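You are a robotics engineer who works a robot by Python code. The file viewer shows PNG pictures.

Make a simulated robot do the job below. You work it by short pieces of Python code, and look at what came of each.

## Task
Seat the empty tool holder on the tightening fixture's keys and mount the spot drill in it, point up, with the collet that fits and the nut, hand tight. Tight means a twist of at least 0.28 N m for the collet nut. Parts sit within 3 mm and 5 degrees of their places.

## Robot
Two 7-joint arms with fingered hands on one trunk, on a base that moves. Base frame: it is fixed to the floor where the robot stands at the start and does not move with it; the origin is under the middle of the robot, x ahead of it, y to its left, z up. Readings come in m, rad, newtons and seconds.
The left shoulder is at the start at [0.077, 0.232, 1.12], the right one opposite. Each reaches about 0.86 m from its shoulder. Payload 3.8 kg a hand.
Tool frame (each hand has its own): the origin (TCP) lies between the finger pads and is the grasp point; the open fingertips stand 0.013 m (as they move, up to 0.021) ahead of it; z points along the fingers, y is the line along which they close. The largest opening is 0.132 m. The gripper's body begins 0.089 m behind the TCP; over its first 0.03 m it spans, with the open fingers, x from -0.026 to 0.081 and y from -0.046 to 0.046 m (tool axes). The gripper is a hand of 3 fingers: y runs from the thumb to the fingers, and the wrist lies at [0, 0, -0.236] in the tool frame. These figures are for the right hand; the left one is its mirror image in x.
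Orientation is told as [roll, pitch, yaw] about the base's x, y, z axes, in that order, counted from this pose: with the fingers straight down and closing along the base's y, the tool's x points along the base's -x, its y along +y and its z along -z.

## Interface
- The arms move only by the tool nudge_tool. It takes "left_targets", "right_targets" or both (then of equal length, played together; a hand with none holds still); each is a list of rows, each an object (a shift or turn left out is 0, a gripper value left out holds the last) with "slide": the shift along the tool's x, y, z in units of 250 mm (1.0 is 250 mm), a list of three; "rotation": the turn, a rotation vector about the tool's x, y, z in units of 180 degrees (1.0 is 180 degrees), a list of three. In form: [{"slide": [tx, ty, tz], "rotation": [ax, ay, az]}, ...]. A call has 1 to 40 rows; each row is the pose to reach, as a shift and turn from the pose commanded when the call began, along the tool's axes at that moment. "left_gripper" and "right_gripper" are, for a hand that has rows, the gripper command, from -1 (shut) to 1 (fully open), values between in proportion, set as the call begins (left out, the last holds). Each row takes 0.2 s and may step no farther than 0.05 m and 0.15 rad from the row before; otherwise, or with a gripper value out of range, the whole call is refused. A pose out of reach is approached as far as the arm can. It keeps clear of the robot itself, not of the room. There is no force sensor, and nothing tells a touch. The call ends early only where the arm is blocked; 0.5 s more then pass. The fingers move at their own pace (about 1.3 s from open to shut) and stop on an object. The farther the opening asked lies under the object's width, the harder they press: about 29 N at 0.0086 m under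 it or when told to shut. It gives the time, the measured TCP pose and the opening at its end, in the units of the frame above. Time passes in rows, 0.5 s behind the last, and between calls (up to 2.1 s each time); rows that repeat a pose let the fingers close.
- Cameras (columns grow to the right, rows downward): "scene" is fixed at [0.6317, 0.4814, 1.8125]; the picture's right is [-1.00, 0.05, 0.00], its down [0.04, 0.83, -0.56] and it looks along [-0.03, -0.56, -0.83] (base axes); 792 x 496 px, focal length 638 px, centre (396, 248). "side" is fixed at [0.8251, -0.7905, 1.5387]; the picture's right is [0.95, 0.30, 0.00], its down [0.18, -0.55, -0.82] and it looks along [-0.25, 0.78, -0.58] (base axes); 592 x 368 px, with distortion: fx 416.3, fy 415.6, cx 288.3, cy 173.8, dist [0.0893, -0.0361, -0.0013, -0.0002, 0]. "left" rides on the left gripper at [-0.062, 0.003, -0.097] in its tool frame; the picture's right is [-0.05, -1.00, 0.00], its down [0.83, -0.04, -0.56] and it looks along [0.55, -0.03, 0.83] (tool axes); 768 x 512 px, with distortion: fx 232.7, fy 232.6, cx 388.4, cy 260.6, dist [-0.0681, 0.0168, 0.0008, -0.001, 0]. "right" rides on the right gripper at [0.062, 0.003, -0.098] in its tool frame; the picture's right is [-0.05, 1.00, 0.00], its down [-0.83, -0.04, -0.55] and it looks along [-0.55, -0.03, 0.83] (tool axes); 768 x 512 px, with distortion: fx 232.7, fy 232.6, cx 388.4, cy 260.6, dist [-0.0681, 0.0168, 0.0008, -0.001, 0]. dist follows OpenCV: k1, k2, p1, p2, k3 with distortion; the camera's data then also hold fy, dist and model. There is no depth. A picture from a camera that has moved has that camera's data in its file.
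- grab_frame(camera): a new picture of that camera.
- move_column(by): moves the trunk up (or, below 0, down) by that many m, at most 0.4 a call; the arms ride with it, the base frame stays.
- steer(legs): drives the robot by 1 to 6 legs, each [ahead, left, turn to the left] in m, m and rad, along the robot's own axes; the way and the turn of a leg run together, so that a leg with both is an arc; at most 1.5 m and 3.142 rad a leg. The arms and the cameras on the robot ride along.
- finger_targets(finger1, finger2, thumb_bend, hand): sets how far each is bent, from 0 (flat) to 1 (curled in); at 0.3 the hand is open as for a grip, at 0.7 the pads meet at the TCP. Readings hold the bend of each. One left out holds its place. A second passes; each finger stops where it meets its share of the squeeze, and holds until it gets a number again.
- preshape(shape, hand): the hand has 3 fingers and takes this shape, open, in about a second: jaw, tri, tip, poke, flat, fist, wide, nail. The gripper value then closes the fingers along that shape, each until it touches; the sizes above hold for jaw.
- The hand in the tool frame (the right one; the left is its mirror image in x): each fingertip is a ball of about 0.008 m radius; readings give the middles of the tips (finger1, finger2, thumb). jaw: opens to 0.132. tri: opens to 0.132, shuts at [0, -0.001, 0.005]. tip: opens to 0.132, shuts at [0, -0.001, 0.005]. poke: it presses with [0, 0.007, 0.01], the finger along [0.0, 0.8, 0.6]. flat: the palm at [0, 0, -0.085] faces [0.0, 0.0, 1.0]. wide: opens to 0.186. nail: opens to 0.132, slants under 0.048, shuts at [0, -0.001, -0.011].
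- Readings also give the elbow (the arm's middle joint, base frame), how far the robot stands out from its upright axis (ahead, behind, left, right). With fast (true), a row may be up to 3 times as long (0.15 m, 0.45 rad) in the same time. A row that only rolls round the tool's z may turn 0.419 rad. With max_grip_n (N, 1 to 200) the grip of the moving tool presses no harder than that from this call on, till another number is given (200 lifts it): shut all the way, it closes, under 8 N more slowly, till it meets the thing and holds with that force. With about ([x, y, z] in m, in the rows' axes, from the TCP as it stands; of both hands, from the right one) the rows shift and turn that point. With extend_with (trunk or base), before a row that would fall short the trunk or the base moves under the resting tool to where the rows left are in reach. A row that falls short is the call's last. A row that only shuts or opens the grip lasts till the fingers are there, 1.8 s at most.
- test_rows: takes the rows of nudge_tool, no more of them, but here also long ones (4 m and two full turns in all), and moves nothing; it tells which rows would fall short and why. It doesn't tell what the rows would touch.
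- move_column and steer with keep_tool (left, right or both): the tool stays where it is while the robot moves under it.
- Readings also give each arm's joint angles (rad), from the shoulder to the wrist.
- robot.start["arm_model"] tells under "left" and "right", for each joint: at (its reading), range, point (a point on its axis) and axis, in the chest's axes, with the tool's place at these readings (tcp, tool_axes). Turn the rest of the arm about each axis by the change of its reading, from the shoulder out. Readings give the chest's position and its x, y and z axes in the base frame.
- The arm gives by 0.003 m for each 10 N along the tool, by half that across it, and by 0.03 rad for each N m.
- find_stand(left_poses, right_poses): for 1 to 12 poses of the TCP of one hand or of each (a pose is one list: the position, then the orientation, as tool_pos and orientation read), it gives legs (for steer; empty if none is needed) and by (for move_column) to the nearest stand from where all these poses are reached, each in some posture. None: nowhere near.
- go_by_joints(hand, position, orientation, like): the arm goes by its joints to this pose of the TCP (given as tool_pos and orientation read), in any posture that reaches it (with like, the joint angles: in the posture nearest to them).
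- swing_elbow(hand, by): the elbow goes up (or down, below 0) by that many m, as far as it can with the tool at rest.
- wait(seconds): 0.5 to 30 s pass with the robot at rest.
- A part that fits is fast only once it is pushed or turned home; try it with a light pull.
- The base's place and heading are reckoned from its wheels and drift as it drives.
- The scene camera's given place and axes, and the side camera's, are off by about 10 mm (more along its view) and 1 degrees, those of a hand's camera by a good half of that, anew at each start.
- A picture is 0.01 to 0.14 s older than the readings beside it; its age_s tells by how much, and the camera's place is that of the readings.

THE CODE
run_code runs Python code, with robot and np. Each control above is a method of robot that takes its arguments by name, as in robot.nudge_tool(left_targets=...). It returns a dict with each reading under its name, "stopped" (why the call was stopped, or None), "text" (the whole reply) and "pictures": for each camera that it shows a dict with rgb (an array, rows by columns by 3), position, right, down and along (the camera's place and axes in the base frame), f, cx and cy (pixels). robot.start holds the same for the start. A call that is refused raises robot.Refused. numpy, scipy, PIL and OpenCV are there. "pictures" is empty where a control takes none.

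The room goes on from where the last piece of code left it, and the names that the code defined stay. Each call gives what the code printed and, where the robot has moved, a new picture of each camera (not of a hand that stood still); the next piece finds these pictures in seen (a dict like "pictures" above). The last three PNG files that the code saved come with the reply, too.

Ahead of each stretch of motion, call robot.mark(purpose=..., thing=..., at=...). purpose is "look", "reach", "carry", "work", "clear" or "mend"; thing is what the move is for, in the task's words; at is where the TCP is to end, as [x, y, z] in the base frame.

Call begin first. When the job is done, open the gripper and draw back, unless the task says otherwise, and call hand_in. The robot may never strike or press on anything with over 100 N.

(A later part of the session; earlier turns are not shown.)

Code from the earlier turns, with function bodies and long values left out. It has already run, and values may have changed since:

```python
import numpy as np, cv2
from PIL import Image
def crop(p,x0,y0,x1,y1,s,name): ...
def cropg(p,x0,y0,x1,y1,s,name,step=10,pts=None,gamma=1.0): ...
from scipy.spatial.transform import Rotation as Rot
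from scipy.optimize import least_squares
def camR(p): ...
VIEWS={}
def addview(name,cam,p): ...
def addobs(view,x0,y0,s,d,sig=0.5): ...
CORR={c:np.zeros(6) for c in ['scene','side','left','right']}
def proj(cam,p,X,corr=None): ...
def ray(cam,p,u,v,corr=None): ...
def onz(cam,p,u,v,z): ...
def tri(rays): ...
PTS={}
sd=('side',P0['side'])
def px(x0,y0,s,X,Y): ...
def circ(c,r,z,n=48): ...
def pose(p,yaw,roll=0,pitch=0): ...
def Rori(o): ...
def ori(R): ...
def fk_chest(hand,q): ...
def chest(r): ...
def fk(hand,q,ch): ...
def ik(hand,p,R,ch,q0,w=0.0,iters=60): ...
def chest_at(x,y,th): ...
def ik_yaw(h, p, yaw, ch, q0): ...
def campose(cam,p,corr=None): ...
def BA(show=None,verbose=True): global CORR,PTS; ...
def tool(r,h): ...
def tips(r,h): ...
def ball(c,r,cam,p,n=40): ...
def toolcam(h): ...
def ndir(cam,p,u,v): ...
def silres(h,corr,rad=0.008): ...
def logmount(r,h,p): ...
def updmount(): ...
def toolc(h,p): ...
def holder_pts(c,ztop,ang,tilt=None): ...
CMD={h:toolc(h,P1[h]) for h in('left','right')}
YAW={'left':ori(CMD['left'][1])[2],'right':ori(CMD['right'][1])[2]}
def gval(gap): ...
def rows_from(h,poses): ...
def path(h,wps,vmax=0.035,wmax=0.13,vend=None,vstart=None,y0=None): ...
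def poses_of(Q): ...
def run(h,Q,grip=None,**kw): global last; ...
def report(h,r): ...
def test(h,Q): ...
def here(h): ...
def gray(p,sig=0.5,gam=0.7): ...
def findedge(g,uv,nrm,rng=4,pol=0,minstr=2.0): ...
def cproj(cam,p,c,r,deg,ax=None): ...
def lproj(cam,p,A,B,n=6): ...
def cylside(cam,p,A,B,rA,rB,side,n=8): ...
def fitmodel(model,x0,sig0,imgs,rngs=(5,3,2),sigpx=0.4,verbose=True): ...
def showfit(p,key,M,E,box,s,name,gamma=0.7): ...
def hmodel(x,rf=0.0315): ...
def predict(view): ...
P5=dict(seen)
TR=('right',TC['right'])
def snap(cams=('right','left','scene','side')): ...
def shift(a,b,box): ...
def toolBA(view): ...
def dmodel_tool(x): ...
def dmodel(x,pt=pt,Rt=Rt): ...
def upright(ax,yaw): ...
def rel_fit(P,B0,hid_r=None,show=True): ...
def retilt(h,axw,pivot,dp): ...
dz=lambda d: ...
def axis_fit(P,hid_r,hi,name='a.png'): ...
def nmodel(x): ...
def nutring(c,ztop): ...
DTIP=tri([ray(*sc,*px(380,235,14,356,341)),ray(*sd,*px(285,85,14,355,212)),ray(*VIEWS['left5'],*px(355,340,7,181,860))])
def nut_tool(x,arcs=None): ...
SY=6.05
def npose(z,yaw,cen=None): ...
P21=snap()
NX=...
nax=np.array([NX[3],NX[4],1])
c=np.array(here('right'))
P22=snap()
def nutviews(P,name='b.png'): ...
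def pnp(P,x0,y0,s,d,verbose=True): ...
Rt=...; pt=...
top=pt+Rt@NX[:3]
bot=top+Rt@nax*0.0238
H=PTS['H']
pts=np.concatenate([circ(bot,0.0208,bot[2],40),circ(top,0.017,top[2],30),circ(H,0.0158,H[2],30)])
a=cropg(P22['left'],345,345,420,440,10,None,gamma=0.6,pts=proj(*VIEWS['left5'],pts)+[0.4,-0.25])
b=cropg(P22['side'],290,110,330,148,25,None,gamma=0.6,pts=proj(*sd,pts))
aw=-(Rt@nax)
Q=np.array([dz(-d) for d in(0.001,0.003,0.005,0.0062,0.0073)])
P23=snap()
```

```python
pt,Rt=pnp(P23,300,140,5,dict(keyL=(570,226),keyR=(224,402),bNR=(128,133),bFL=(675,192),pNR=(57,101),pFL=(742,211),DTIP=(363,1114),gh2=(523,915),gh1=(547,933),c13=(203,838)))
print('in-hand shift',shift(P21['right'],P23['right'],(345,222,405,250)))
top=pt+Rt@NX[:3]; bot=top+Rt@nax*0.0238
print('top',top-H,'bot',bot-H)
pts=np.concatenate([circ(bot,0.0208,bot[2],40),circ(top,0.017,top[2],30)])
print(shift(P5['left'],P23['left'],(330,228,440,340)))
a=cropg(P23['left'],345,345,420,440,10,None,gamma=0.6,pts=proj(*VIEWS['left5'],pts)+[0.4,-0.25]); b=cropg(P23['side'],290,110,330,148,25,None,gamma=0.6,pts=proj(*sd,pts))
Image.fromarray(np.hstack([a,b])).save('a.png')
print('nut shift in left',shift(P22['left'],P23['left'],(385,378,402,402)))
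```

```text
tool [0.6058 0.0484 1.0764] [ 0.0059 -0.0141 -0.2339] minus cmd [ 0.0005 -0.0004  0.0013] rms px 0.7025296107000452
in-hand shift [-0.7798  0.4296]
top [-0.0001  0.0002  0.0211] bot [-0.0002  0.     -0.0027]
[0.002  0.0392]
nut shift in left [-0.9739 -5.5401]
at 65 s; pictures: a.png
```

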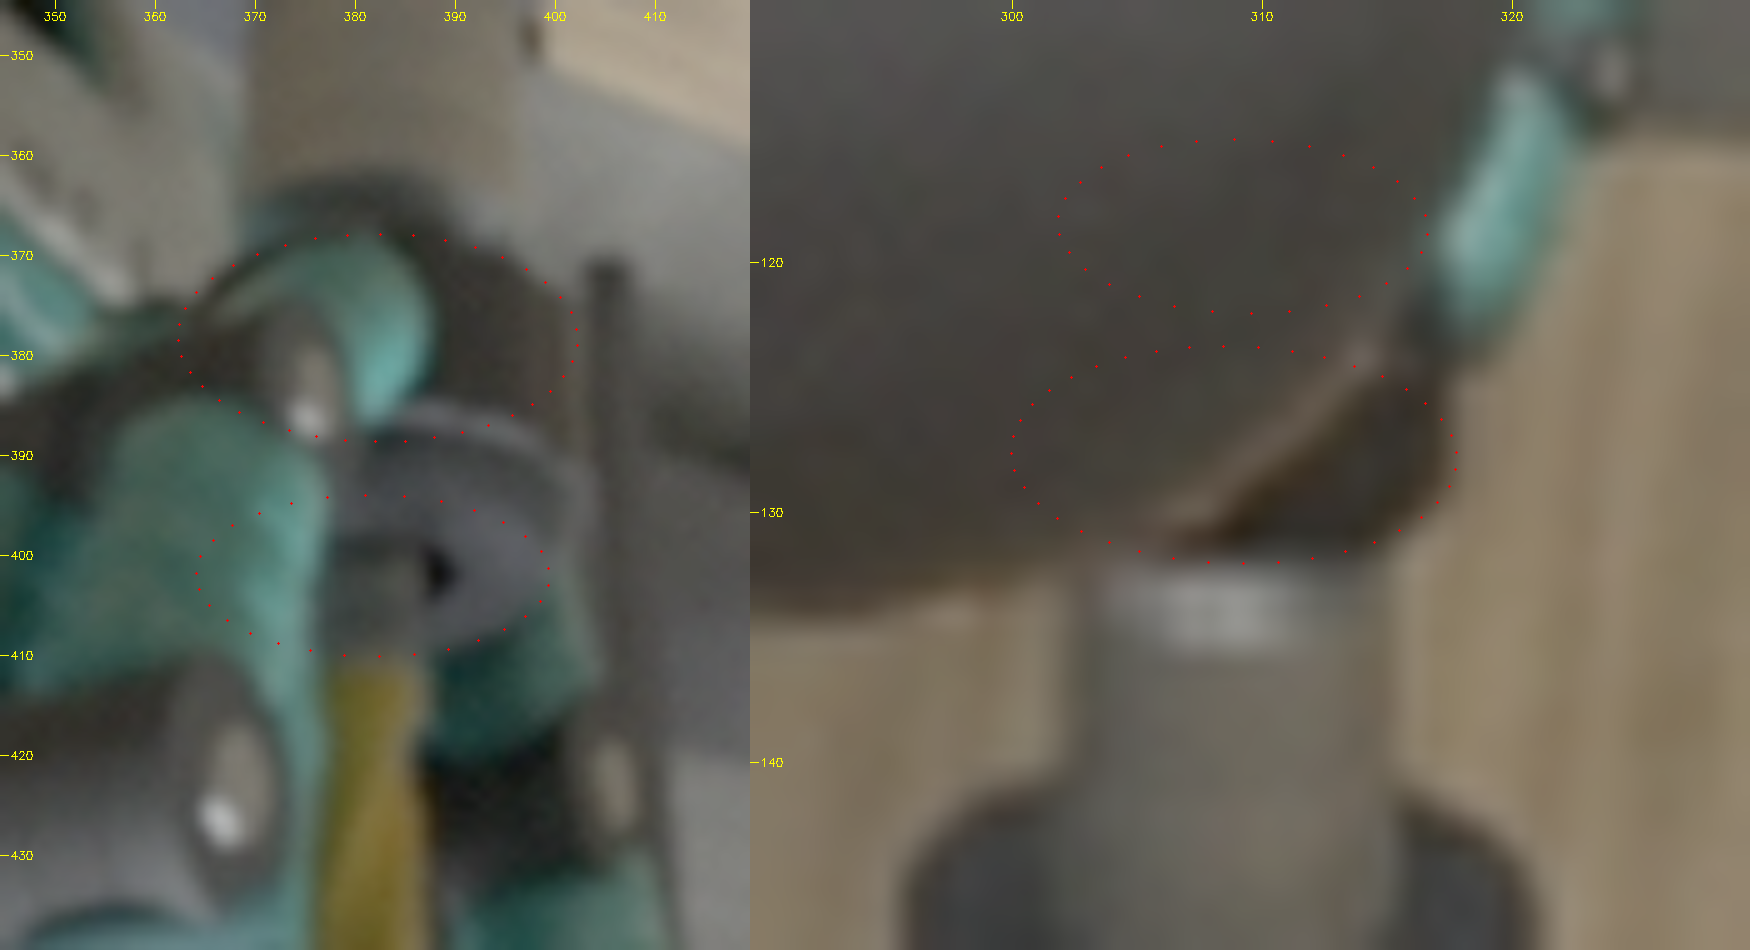

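```python
NOFF=np.array([-0.0011,0.0011,0.004])
def stroke(dyaw,ddz,wmax=0.14,ease=3,cen=None):
    p,R=CMD['right']; c0=p+R@NOFF
    n=int(np.ceil(abs(dyaw)/wmax+ease*0.8))
    w=np.ones(n)
    for i in range(ease): w[i]=w[-1-i]=min(w[i],(i+1)/(ease+1)+0.12)
    s=np.cumsum(w)/w.sum(); Q=[]
    for k in s:
        Rk=Rot.from_euler('z',dyaw*k).as_matrix()@R; o=ori(Rk); yw=YAW['right']+dyaw*k
        ck=c0+[0,0,ddz*k]
        if cen is not None: ck=ck+np.array([*cen,0])*min(1,3*k)
        Q.append([*(ck-Rk@NOFF),yw+(o[2]-yw+np.pi)%(2*np.pi)-np.pi,o[0],o[1]])
    return np.array(Q)
Q=stroke(-2.9,-0.0013); print(len(Q),np.abs(np.diff(Q[:,3])).max()); test('right',Q)
robot.mark(purpose='work',thing='collet nut',at=[float(v) for v in Q[-1,:3]])
r=run('right',Q)
P24=snap()
nutviews(P24)
cropg(P24['right'],300,90,450,380,4,'a.png',gamma=0.5)
```

```text
24 0.13351749539594948
24 rows: every row is in reach
right fingertips at the last pose, as now bent (base frame): [[0.62, 0.027, 1.069], [0.596, 0.025, 1.069], [0.608, 0.076, 1.071]]
t 69.8 stopped None | cmd [0.6079 0.0507 1.0739] [ 0.0071 -0.014  -3.1332]
 read [0.6077, 0.0511, 1.0753] [0.005, -0.011, -3.133] gap 0.0345 bend [0.61, 0.6, 0.6]
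 tips [[0.0124, 0.0233, 0.0042], [-0.0124, 0.025, 0.0048], [0.0002, -0.0249, 0.0029]] q [2.686, 0.744, -1.651, 1.717, -0.845, 1.433, 0.044] chest [0.2735, -0.0543, 1.0991]
cam tool [0.6083 0.051  1.0753] [ 0.0029 -0.0113 -3.1323]
at 70 s; pictures: scene, right, side, a.png
```

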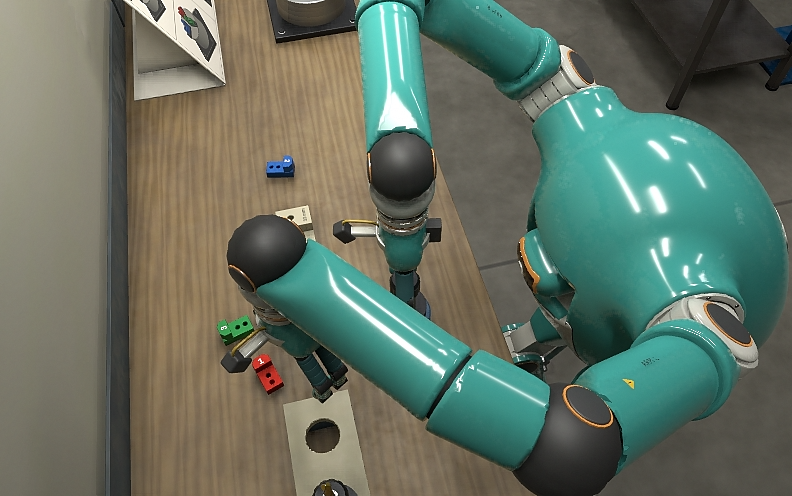

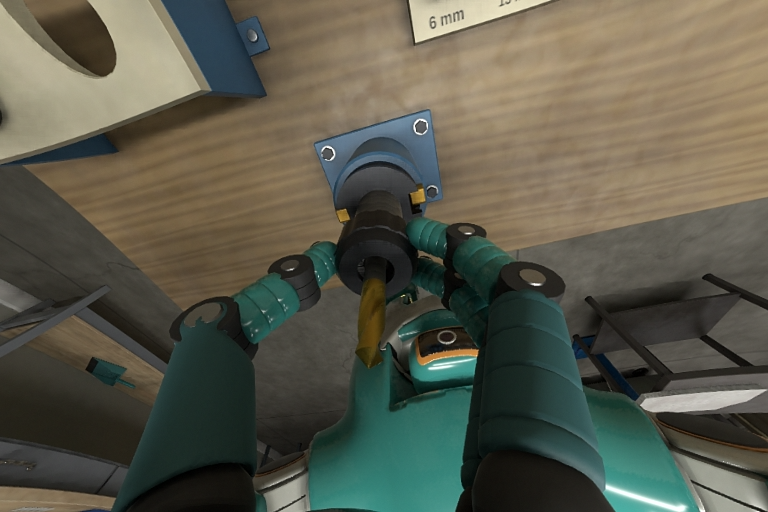

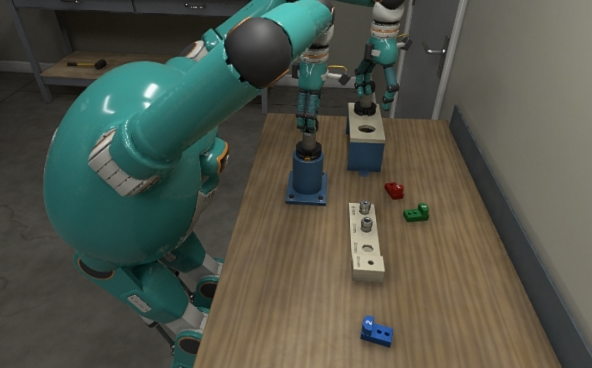

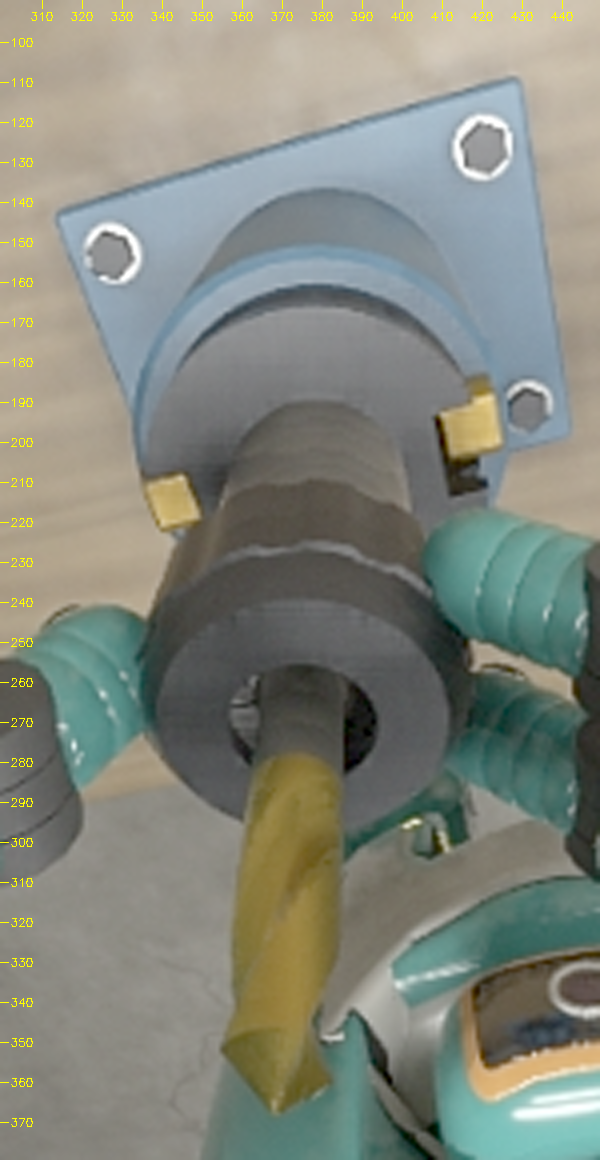

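```python
pt,Rt=pnp(P24,300,90,4,dict(keyR=(471,427),keyL=(172,501),bFL=(111,256),bFR=(484,149),bNR=(527,410),pFL=(56,216),pFR=(520,77),pNR=(571,434),DTIP=(278,1110)))
def nutz(P,pt,Rt,x0=None,show=False):
    A=(np.r_[-50:51:10,80:111:10,250:281:10],np.r_[-56:57:8,140:158:6,205:225:6],np.arange(-30,25,3))
    x,M,E=fitmodel(lambda x:nut_tool(x,A),NX if x0 is None else x0,[.002,.002,.002,.01,.01,.0002],{'i':gray(P['right'],0.4,0.5)},rngs=(3,2,1.5),verbose=False)
    top=pt+Rt@x[:3]; print('nut in tool',x[:5],'top-H',top-H,'axis',Rt@np.array([x[3],x[4],1]))
    if show: showfit(P['right'],'i',M,E,(325,195,425,305),8,'a.png',0.5)
    return x
x24=nutz(P24,pt,Rt,show=True)
def toolP(P):
    t,R=campose('right',P['right']); tc,Rc=campose(*TR); Rt=R@Rc.T; return t-Rt@tc,Rt
for P in(P22,P23): nutz(P,*toolP(P))
def leftstrip(Ps,name='b.png'):
    Image.fromarray(np.hstack([cropg(P['left'],355,350,410,425,9,None,gamma=0.55) for P in Ps])).save(name)
leftstrip([P22,P23,P24])
```

```text
tool [0.6091 0.05   1.0754] [ 0.0022 -0.0117 -3.1327] minus cmd [ 0.0012 -0.0007  0.0016] rms px 0.4554779649477583
nut in tool [-0.0012  0.0009 -0.0086  0.0127 -0.005 ] top-H [ 0.0006 -0.0002  0.021 ] axis [ 0.0009  0.0028 -1.0001]
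nut in tool [-0.0015  0.0013 -0.0074  0.0138 -0.0128] top-H [ 0.0017 -0.0001  0.0268] axis [-0.0206 -0.0071 -0.9999]
nut in tool [-0.0013  0.0011 -0.0079  0.0135 -0.0084] top-H [-0.0001 -0.0003  0.0213] axis [ 0.0001 -0.0026 -1.0001]
at 70 s; pictures: a.png, b.png
```

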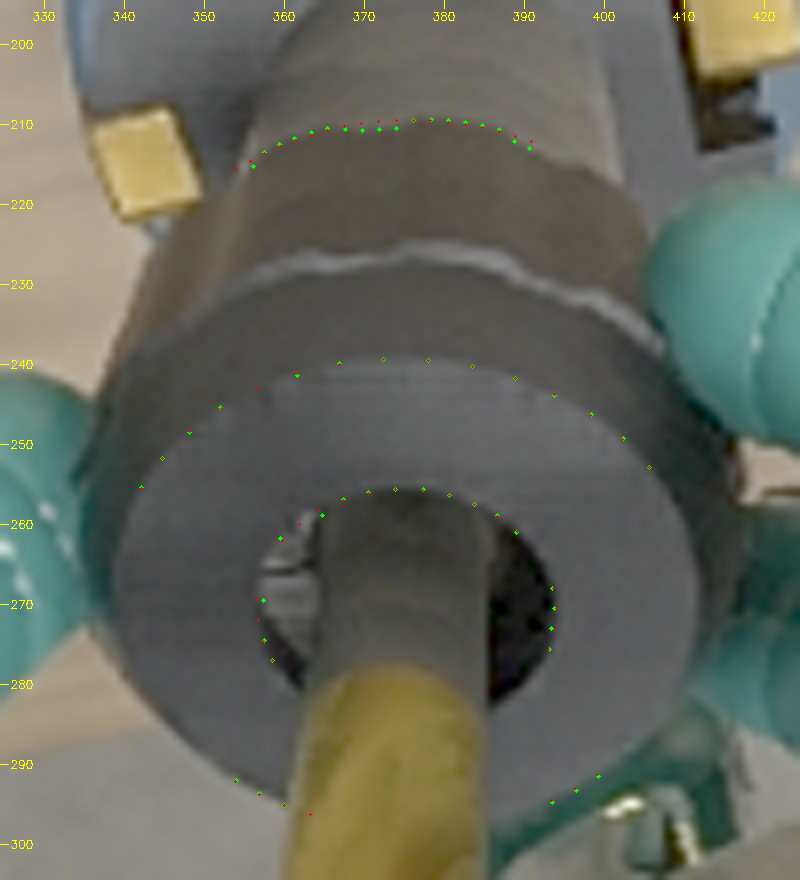

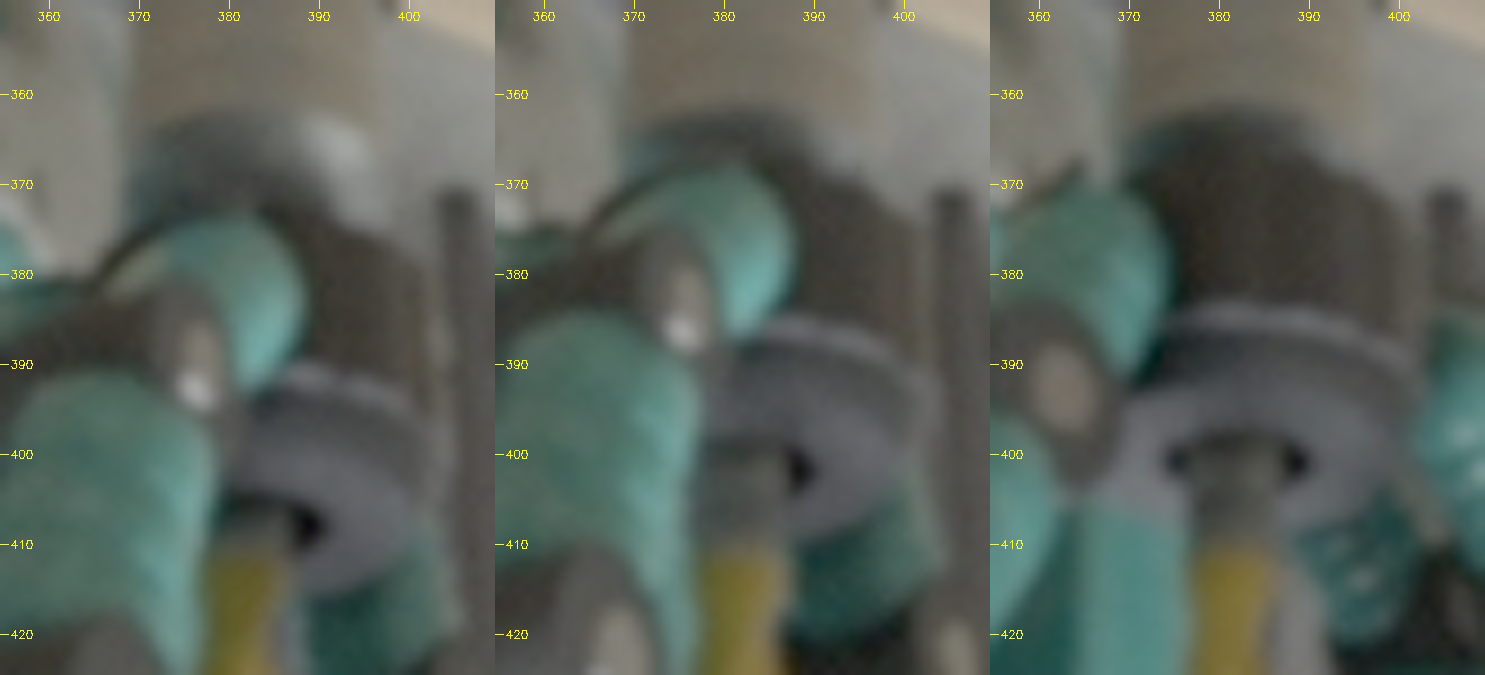

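```python
Q=stroke(0.38-YAW['right'],-0.0007); print(len(Q)); test('right',Q)
robot.mark(purpose='work',thing='collet nut',at=[float(v) for v in Q[-1,:3]])
r=run('right',Q)
P25=snap()
leftstrip([P23,P24,P25])
cropg(P25['right'],300,90,450,380,4,'a.png',gamma=0.5)
nutviews(P25,'c.png')
```

```text
23
23 rows: every row is in reach
right fingertips at the last pose, as now bent (base frame): [[0.586, 0.065, 1.069], [0.608, 0.076, 1.069], [0.615, 0.025, 1.07]]
t 74.6 stopped None | cmd [0.6061 0.0481 1.0732] [ 0.0071 -0.014   0.38  ]
 read [0.6066, 0.0476, 1.0757] [0.01, -0.013, 0.381] gap 0.0345 bend [0.61, 0.6, 0.6]
 tips [[0.0124, 0.0233, 0.0042], [-0.0124, 0.025, 0.0048], [0.0002, -0.0249, 0.0029]] q [2.777, 0.752, -1.761, 1.761, -0.791, 1.342, 2.779] chest [0.2726, -0.0547, 1.1001]
cam tool [0.6064 0.0471 1.0733] [ 0.0095 -0.0131  0.3791]
at 75 s; pictures: scene, right, side, b.png, a.png
```

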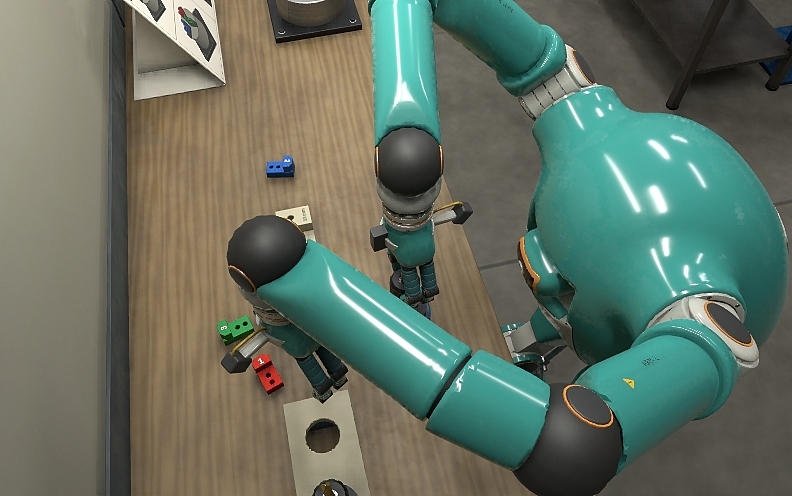

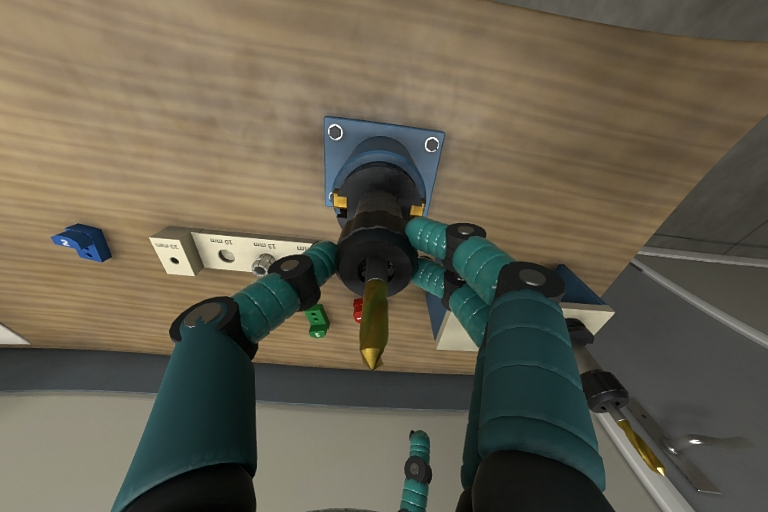

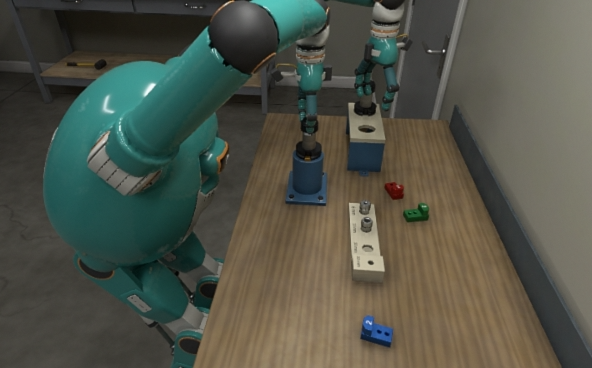

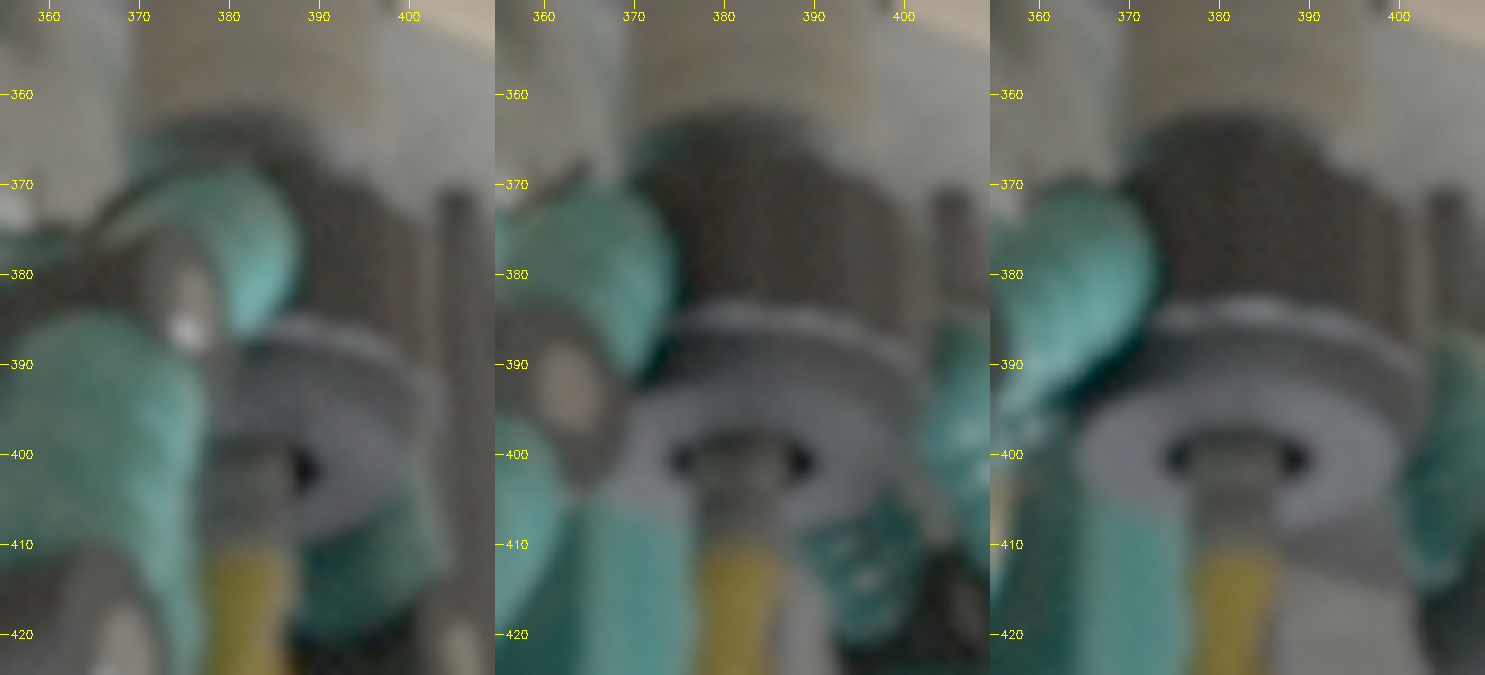

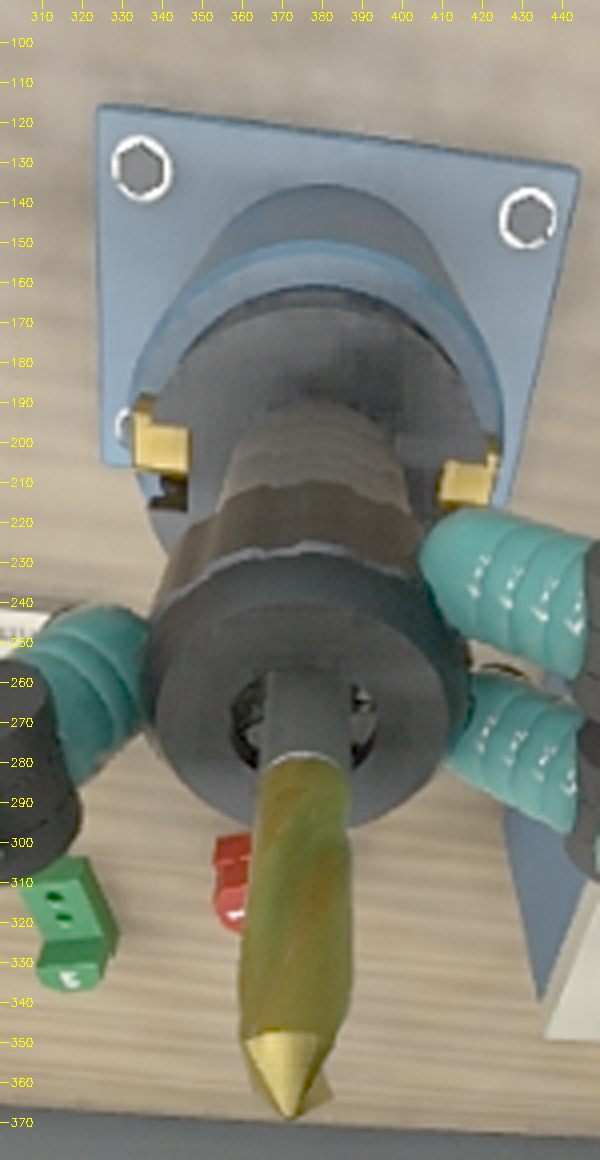

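```python
LV=VIEWS['left5']
def left_nut(P,z0=0.0205,show=False,a1=np.r_[-80:81:10],a2=np.r_[-60:90:10,130:150:10]):
    sh=shift(P5['left'],P['left'],(330,228,440,340))+np.array([0.3,-0.3]); az=44.
    def model(x):
        c=H+x[:3]
        return [('i',*(lambda t:(t[0]+sh,t[1]))(cproj(*LV,c,0.0087,az+a1)),1),('i',*(lambda t:(t[0]+sh,t[1]))(cproj(*LV,c,0.017,az+a2)),-1)]
    x,M,E=fitmodel(model,[0,0,z0],[.0004,.0004,.003],{'i':gray(P['left'],0.7,0.6)},rngs=(2.5,2,1.5),verbose=False)
    print('nut top above rim',np.round(x*1e3,2),'shift',sh)
    return showfit(P['left'],'i',M,E,(355,365,410,425),9,None,0.55)
Image.fromarray(np.hstack([left_nut(P,a1=np.r_[-20:81:10],a2=np.r_[0:90:10]) for P in(P23,P24,P25)])).save('a.png')
pt,Rt=pnp(P25,300,90,4,dict(bNR=(141,168),bNL=(529,220),pNR=(98,104),pNL=(582,172),pFR=(101,465),keyR=(161,448),DTIP=(291,1115),gh2=(53,897),gh1=(64,917)))
x25=nutz(P25,pt,Rt)
Image.fromarray(np.hstack([cropg(P['right'],335,200,415,300,8,None,gamma=0.5) for P in(P23,P24,P25)])).save('b.png')
```

```text
nut top above rim [ 0.04 -0.02 20.55] shift [ 0.302  -0.2608]
nut top above rim [ 0.47 -0.37 20.13] shift [ 0.3589 -0.4097]
nut top above rim [ 0.07  0.   19.58] shift [ 0.4766 -0.2745]
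tool [0.6065 0.0478 1.0746] [ 0.0086 -0.0139  0.3827] minus cmd [ 0.0004 -0.0003  0.0014] rms px 0.5172021605816102
nut in tool [-0.0016  0.0008 -0.0083  0.0213 -0.0111] top-H [ 0.0002 -0.0003  0.0198] axis [-0.0059 -0.0051 -1.0003]
at 75 s; pictures: a.png, b.png
```

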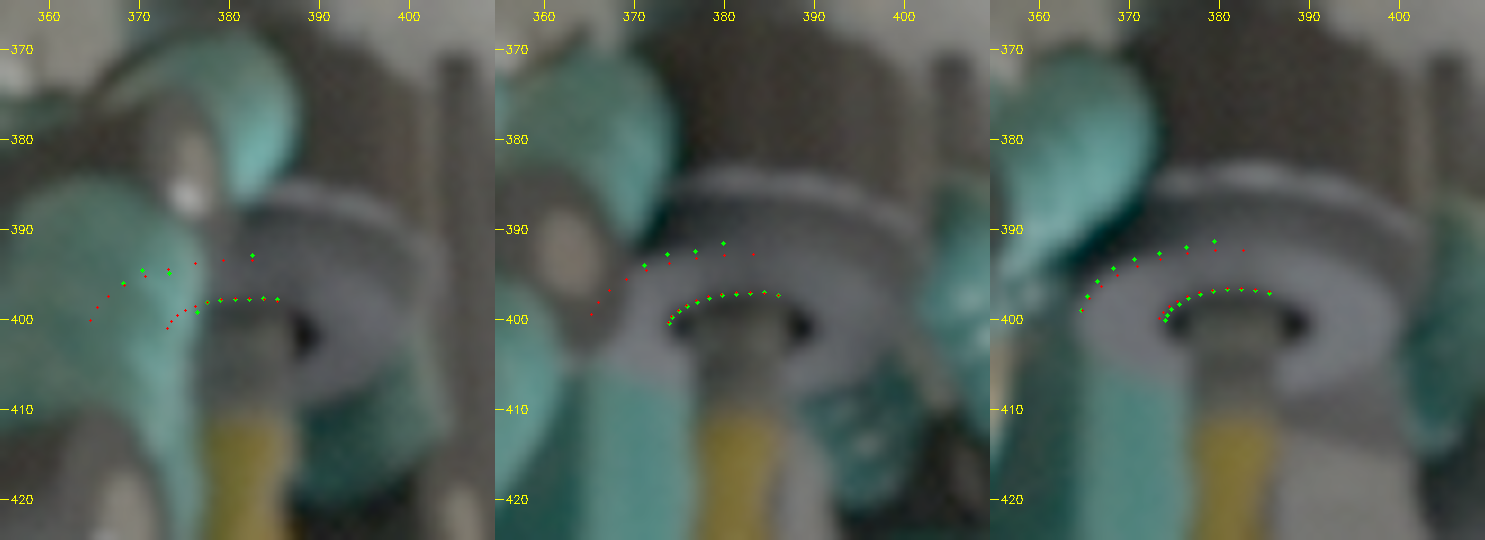

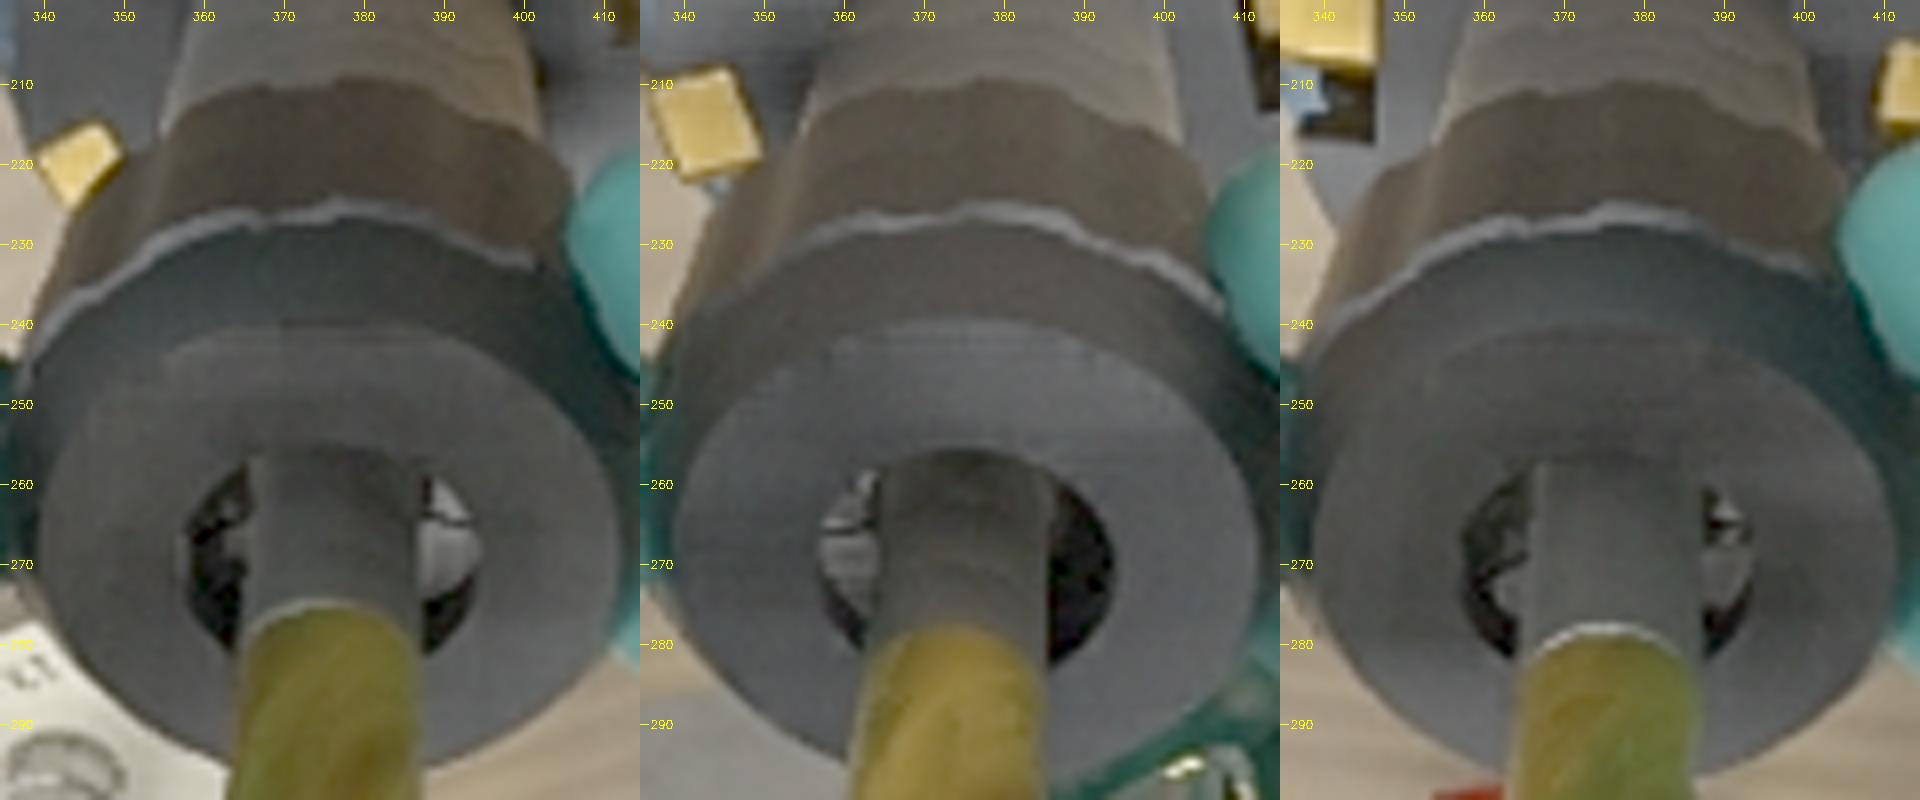

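```python
CEN=np.array([0.6067,0.0495])
def rollrows(y0,y1,z0,z1,wmax=0.38,ease=2):
    n=int(np.ceil(abs(y1-y0)/wmax+ease*0.8)); w=np.ones(n)
    for i in range(ease): w[i]=w[-1-i]=min(w[i],(i+1)/(ease+1)+0.12)
    s=np.cumsum(w)/w.sum()
    return np.array([[*CEN,z0+(z1-z0)*k,y0+(y1-y0)*k,0,0] for k in s])
zt=1.0745
Q=np.vstack([[here('right')],[[*CEN,zt,YAW['right']+0.05,0,0]],rollrows(YAW['right']+0.05,6.0,zt,zt)]); print(len(Q),np.diff(Q[:,3]).max()); test('right',Q)
robot.mark(purpose='work',thing='collet nut',at=[*map(float,CEN),zt])
try: r=run('right',Q,grip=gval(0.052))
except robot.Refused as e: print('refused',e)
P26=snap()
Image.fromarray(left_nut(P26,a1=np.r_[-80:81:10],a2=np.r_[-90:0:10])).save('b.png')
cropg(P26['right'],290,90,460,380,4,'a.png',gamma=0.5)
```

```text
19 0.3598191214470292
19 rows: every row is in reach
right fingertips at the last pose, as now bent (base frame): [[0.602, 0.075, 1.071], [0.625, 0.07, 1.07], [0.6, 0.025, 1.072]]
t 79.7 stopped None | cmd [0.6067 0.0495 1.0745] [ 0.      0.     -0.2832]
 read [0.6062, 0.0486, 1.0737] [0.0, 0.004, -0.28] gap 0.0524 bend [0.55, 0.55, 0.54]
 tips [[0.0121, 0.0339, 0.0053], [-0.0117, 0.033, 0.0047], [0.0002, -0.0347, 0.0043]] q [2.25, 0.665, -1.098, 1.738, -1.18, 1.791, -2.564] chest [0.2717, -0.0553, 1.1058]
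cam tool [0.6078 0.0481 1.0733] [-0.0012  0.0041 -0.282 ]
nut top above rim [-0.35  0.46 19.3 ] shift [0.4978 0.0407]
at 80 s; pictures: scene, right, side, b.png, a.png
```

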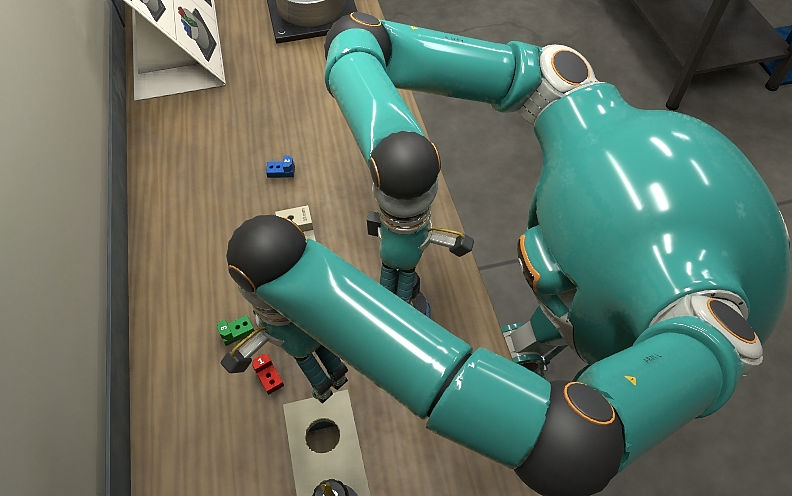

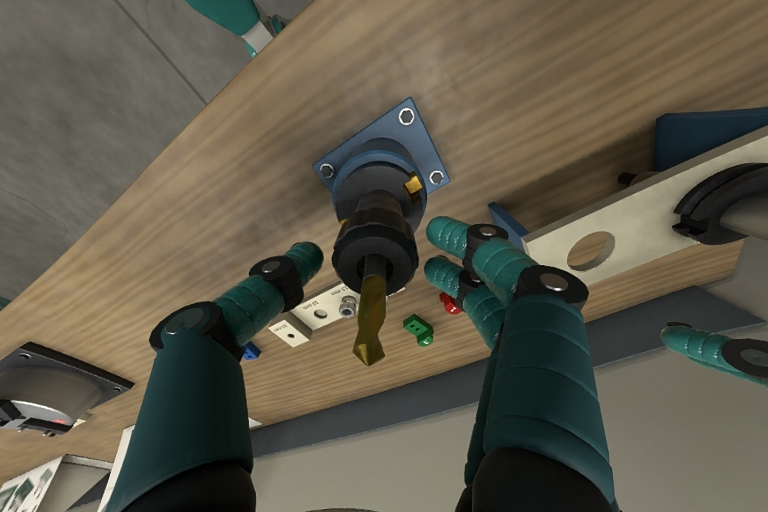

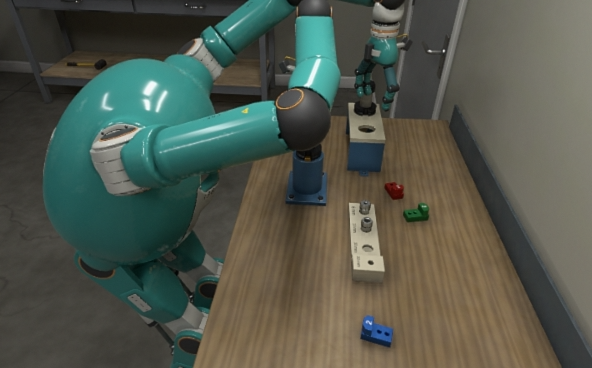

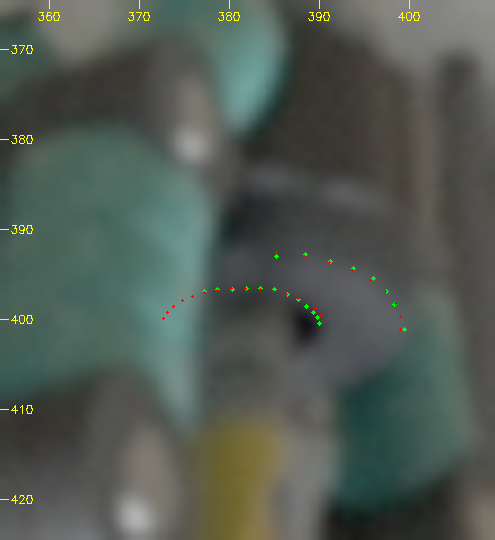

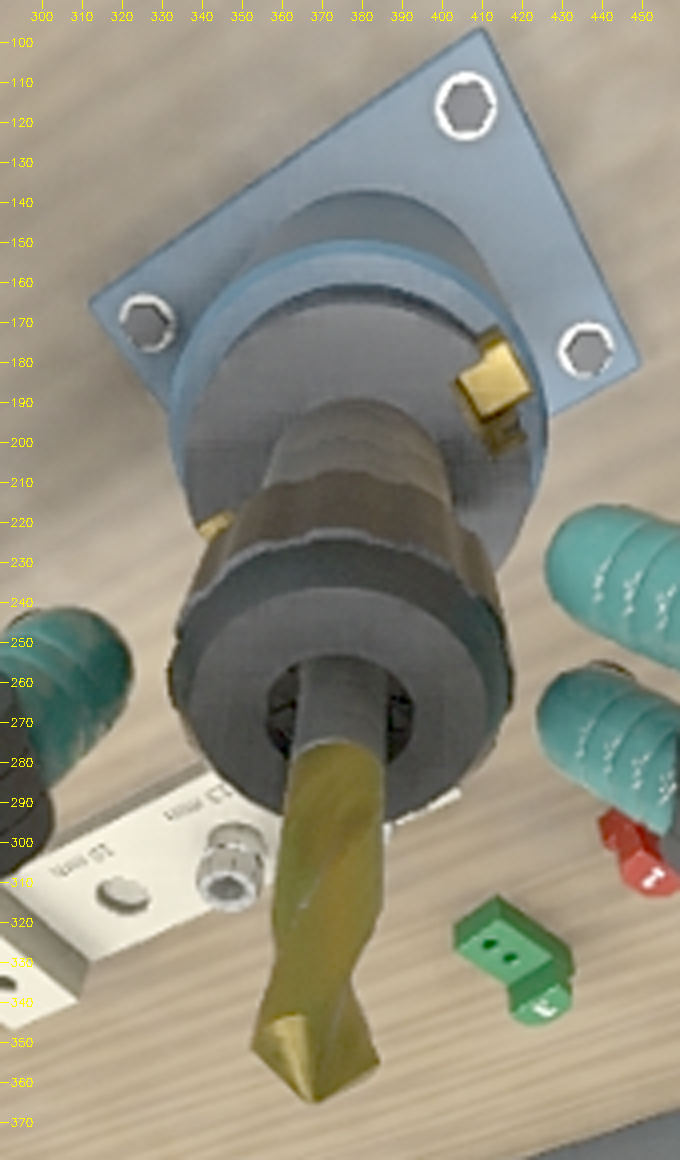

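```python
r=run('right',[here('right')],grip=-1)
P27=snap(('right','left'))
z0=here('right')[2]
Q=rollrows(6.0,0.38,z0,z0-0.0019,wmax=0.26); print(len(Q)); 
robot.mark(purpose='work',thing='collet nut',at=[*map(float,CEN),float(z0-0.0019)])
try: r=run('right',Q)
except robot.Refused as e: print('refused',e)
P28=snap()
Image.fromarray(np.hstack([left_nut(P,z0=z,a1=np.r_[-80:81:10],a2=np.r_[-90:91:10]) for P,z in((P25,0.0196),(P28,0.0183))])).save('a.png')
Image.fromarray(np.hstack([cropg(P['right'],325,195,425,300,8,None,gamma=0.5) for P in(P27,P28)])).save('b.png')
```

```text
t 81.0 stopped None | cmd [0.6067 0.0495 1.0745] [ 0.      0.     -0.2832]
 read [0.6062, 0.0486, 1.0737] [-0.003, 0.004, -0.285] gap 0.0343 bend [0.6, 0.6, 0.6]
 tips [[0.0126, 0.0235, 0.0058], [-0.013, 0.0257, 0.0064], [-0.0007, -0.0249, 0.0043]] q [2.251, 0.665, -1.098, 1.738, -1.18, 1.791, -2.56] chest [0.2718, -0.0553, 1.1057]
cam tool [0.6074 0.0482 1.0744] [-0.0026  0.0032 -0.2843]
24
t 86.2 stopped None | cmd [0.6067 0.0495 1.0726] [0.   0.   0.38]
 read [0.6078, 0.0493, 1.0729] [-0.002, 0.001, 0.374] gap 0.0338 bend [0.61, 0.61, 0.6]
 tips [[0.0125, 0.0235, 0.0051], [-0.012, 0.0235, 0.0054], [-0.0002, -0.025, 0.003]] q [2.749, 0.731, -1.768, 1.742, -0.787, 1.344, 2.77] chest [0.2716, -0.0558, 1.1059]
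cam tool [0.6068 0.0477 1.0721] [-0.0007  0.0039  0.3764]
nut top above rim [ 0.16  0.03 19.55] shift [ 0.4766 -0.2745]
nut top above rim [-0.17  0.49 17.98] shift [ 0.0869 -0.4686]
at 86 s; pictures: scene, right, side, a.png, b.png
```

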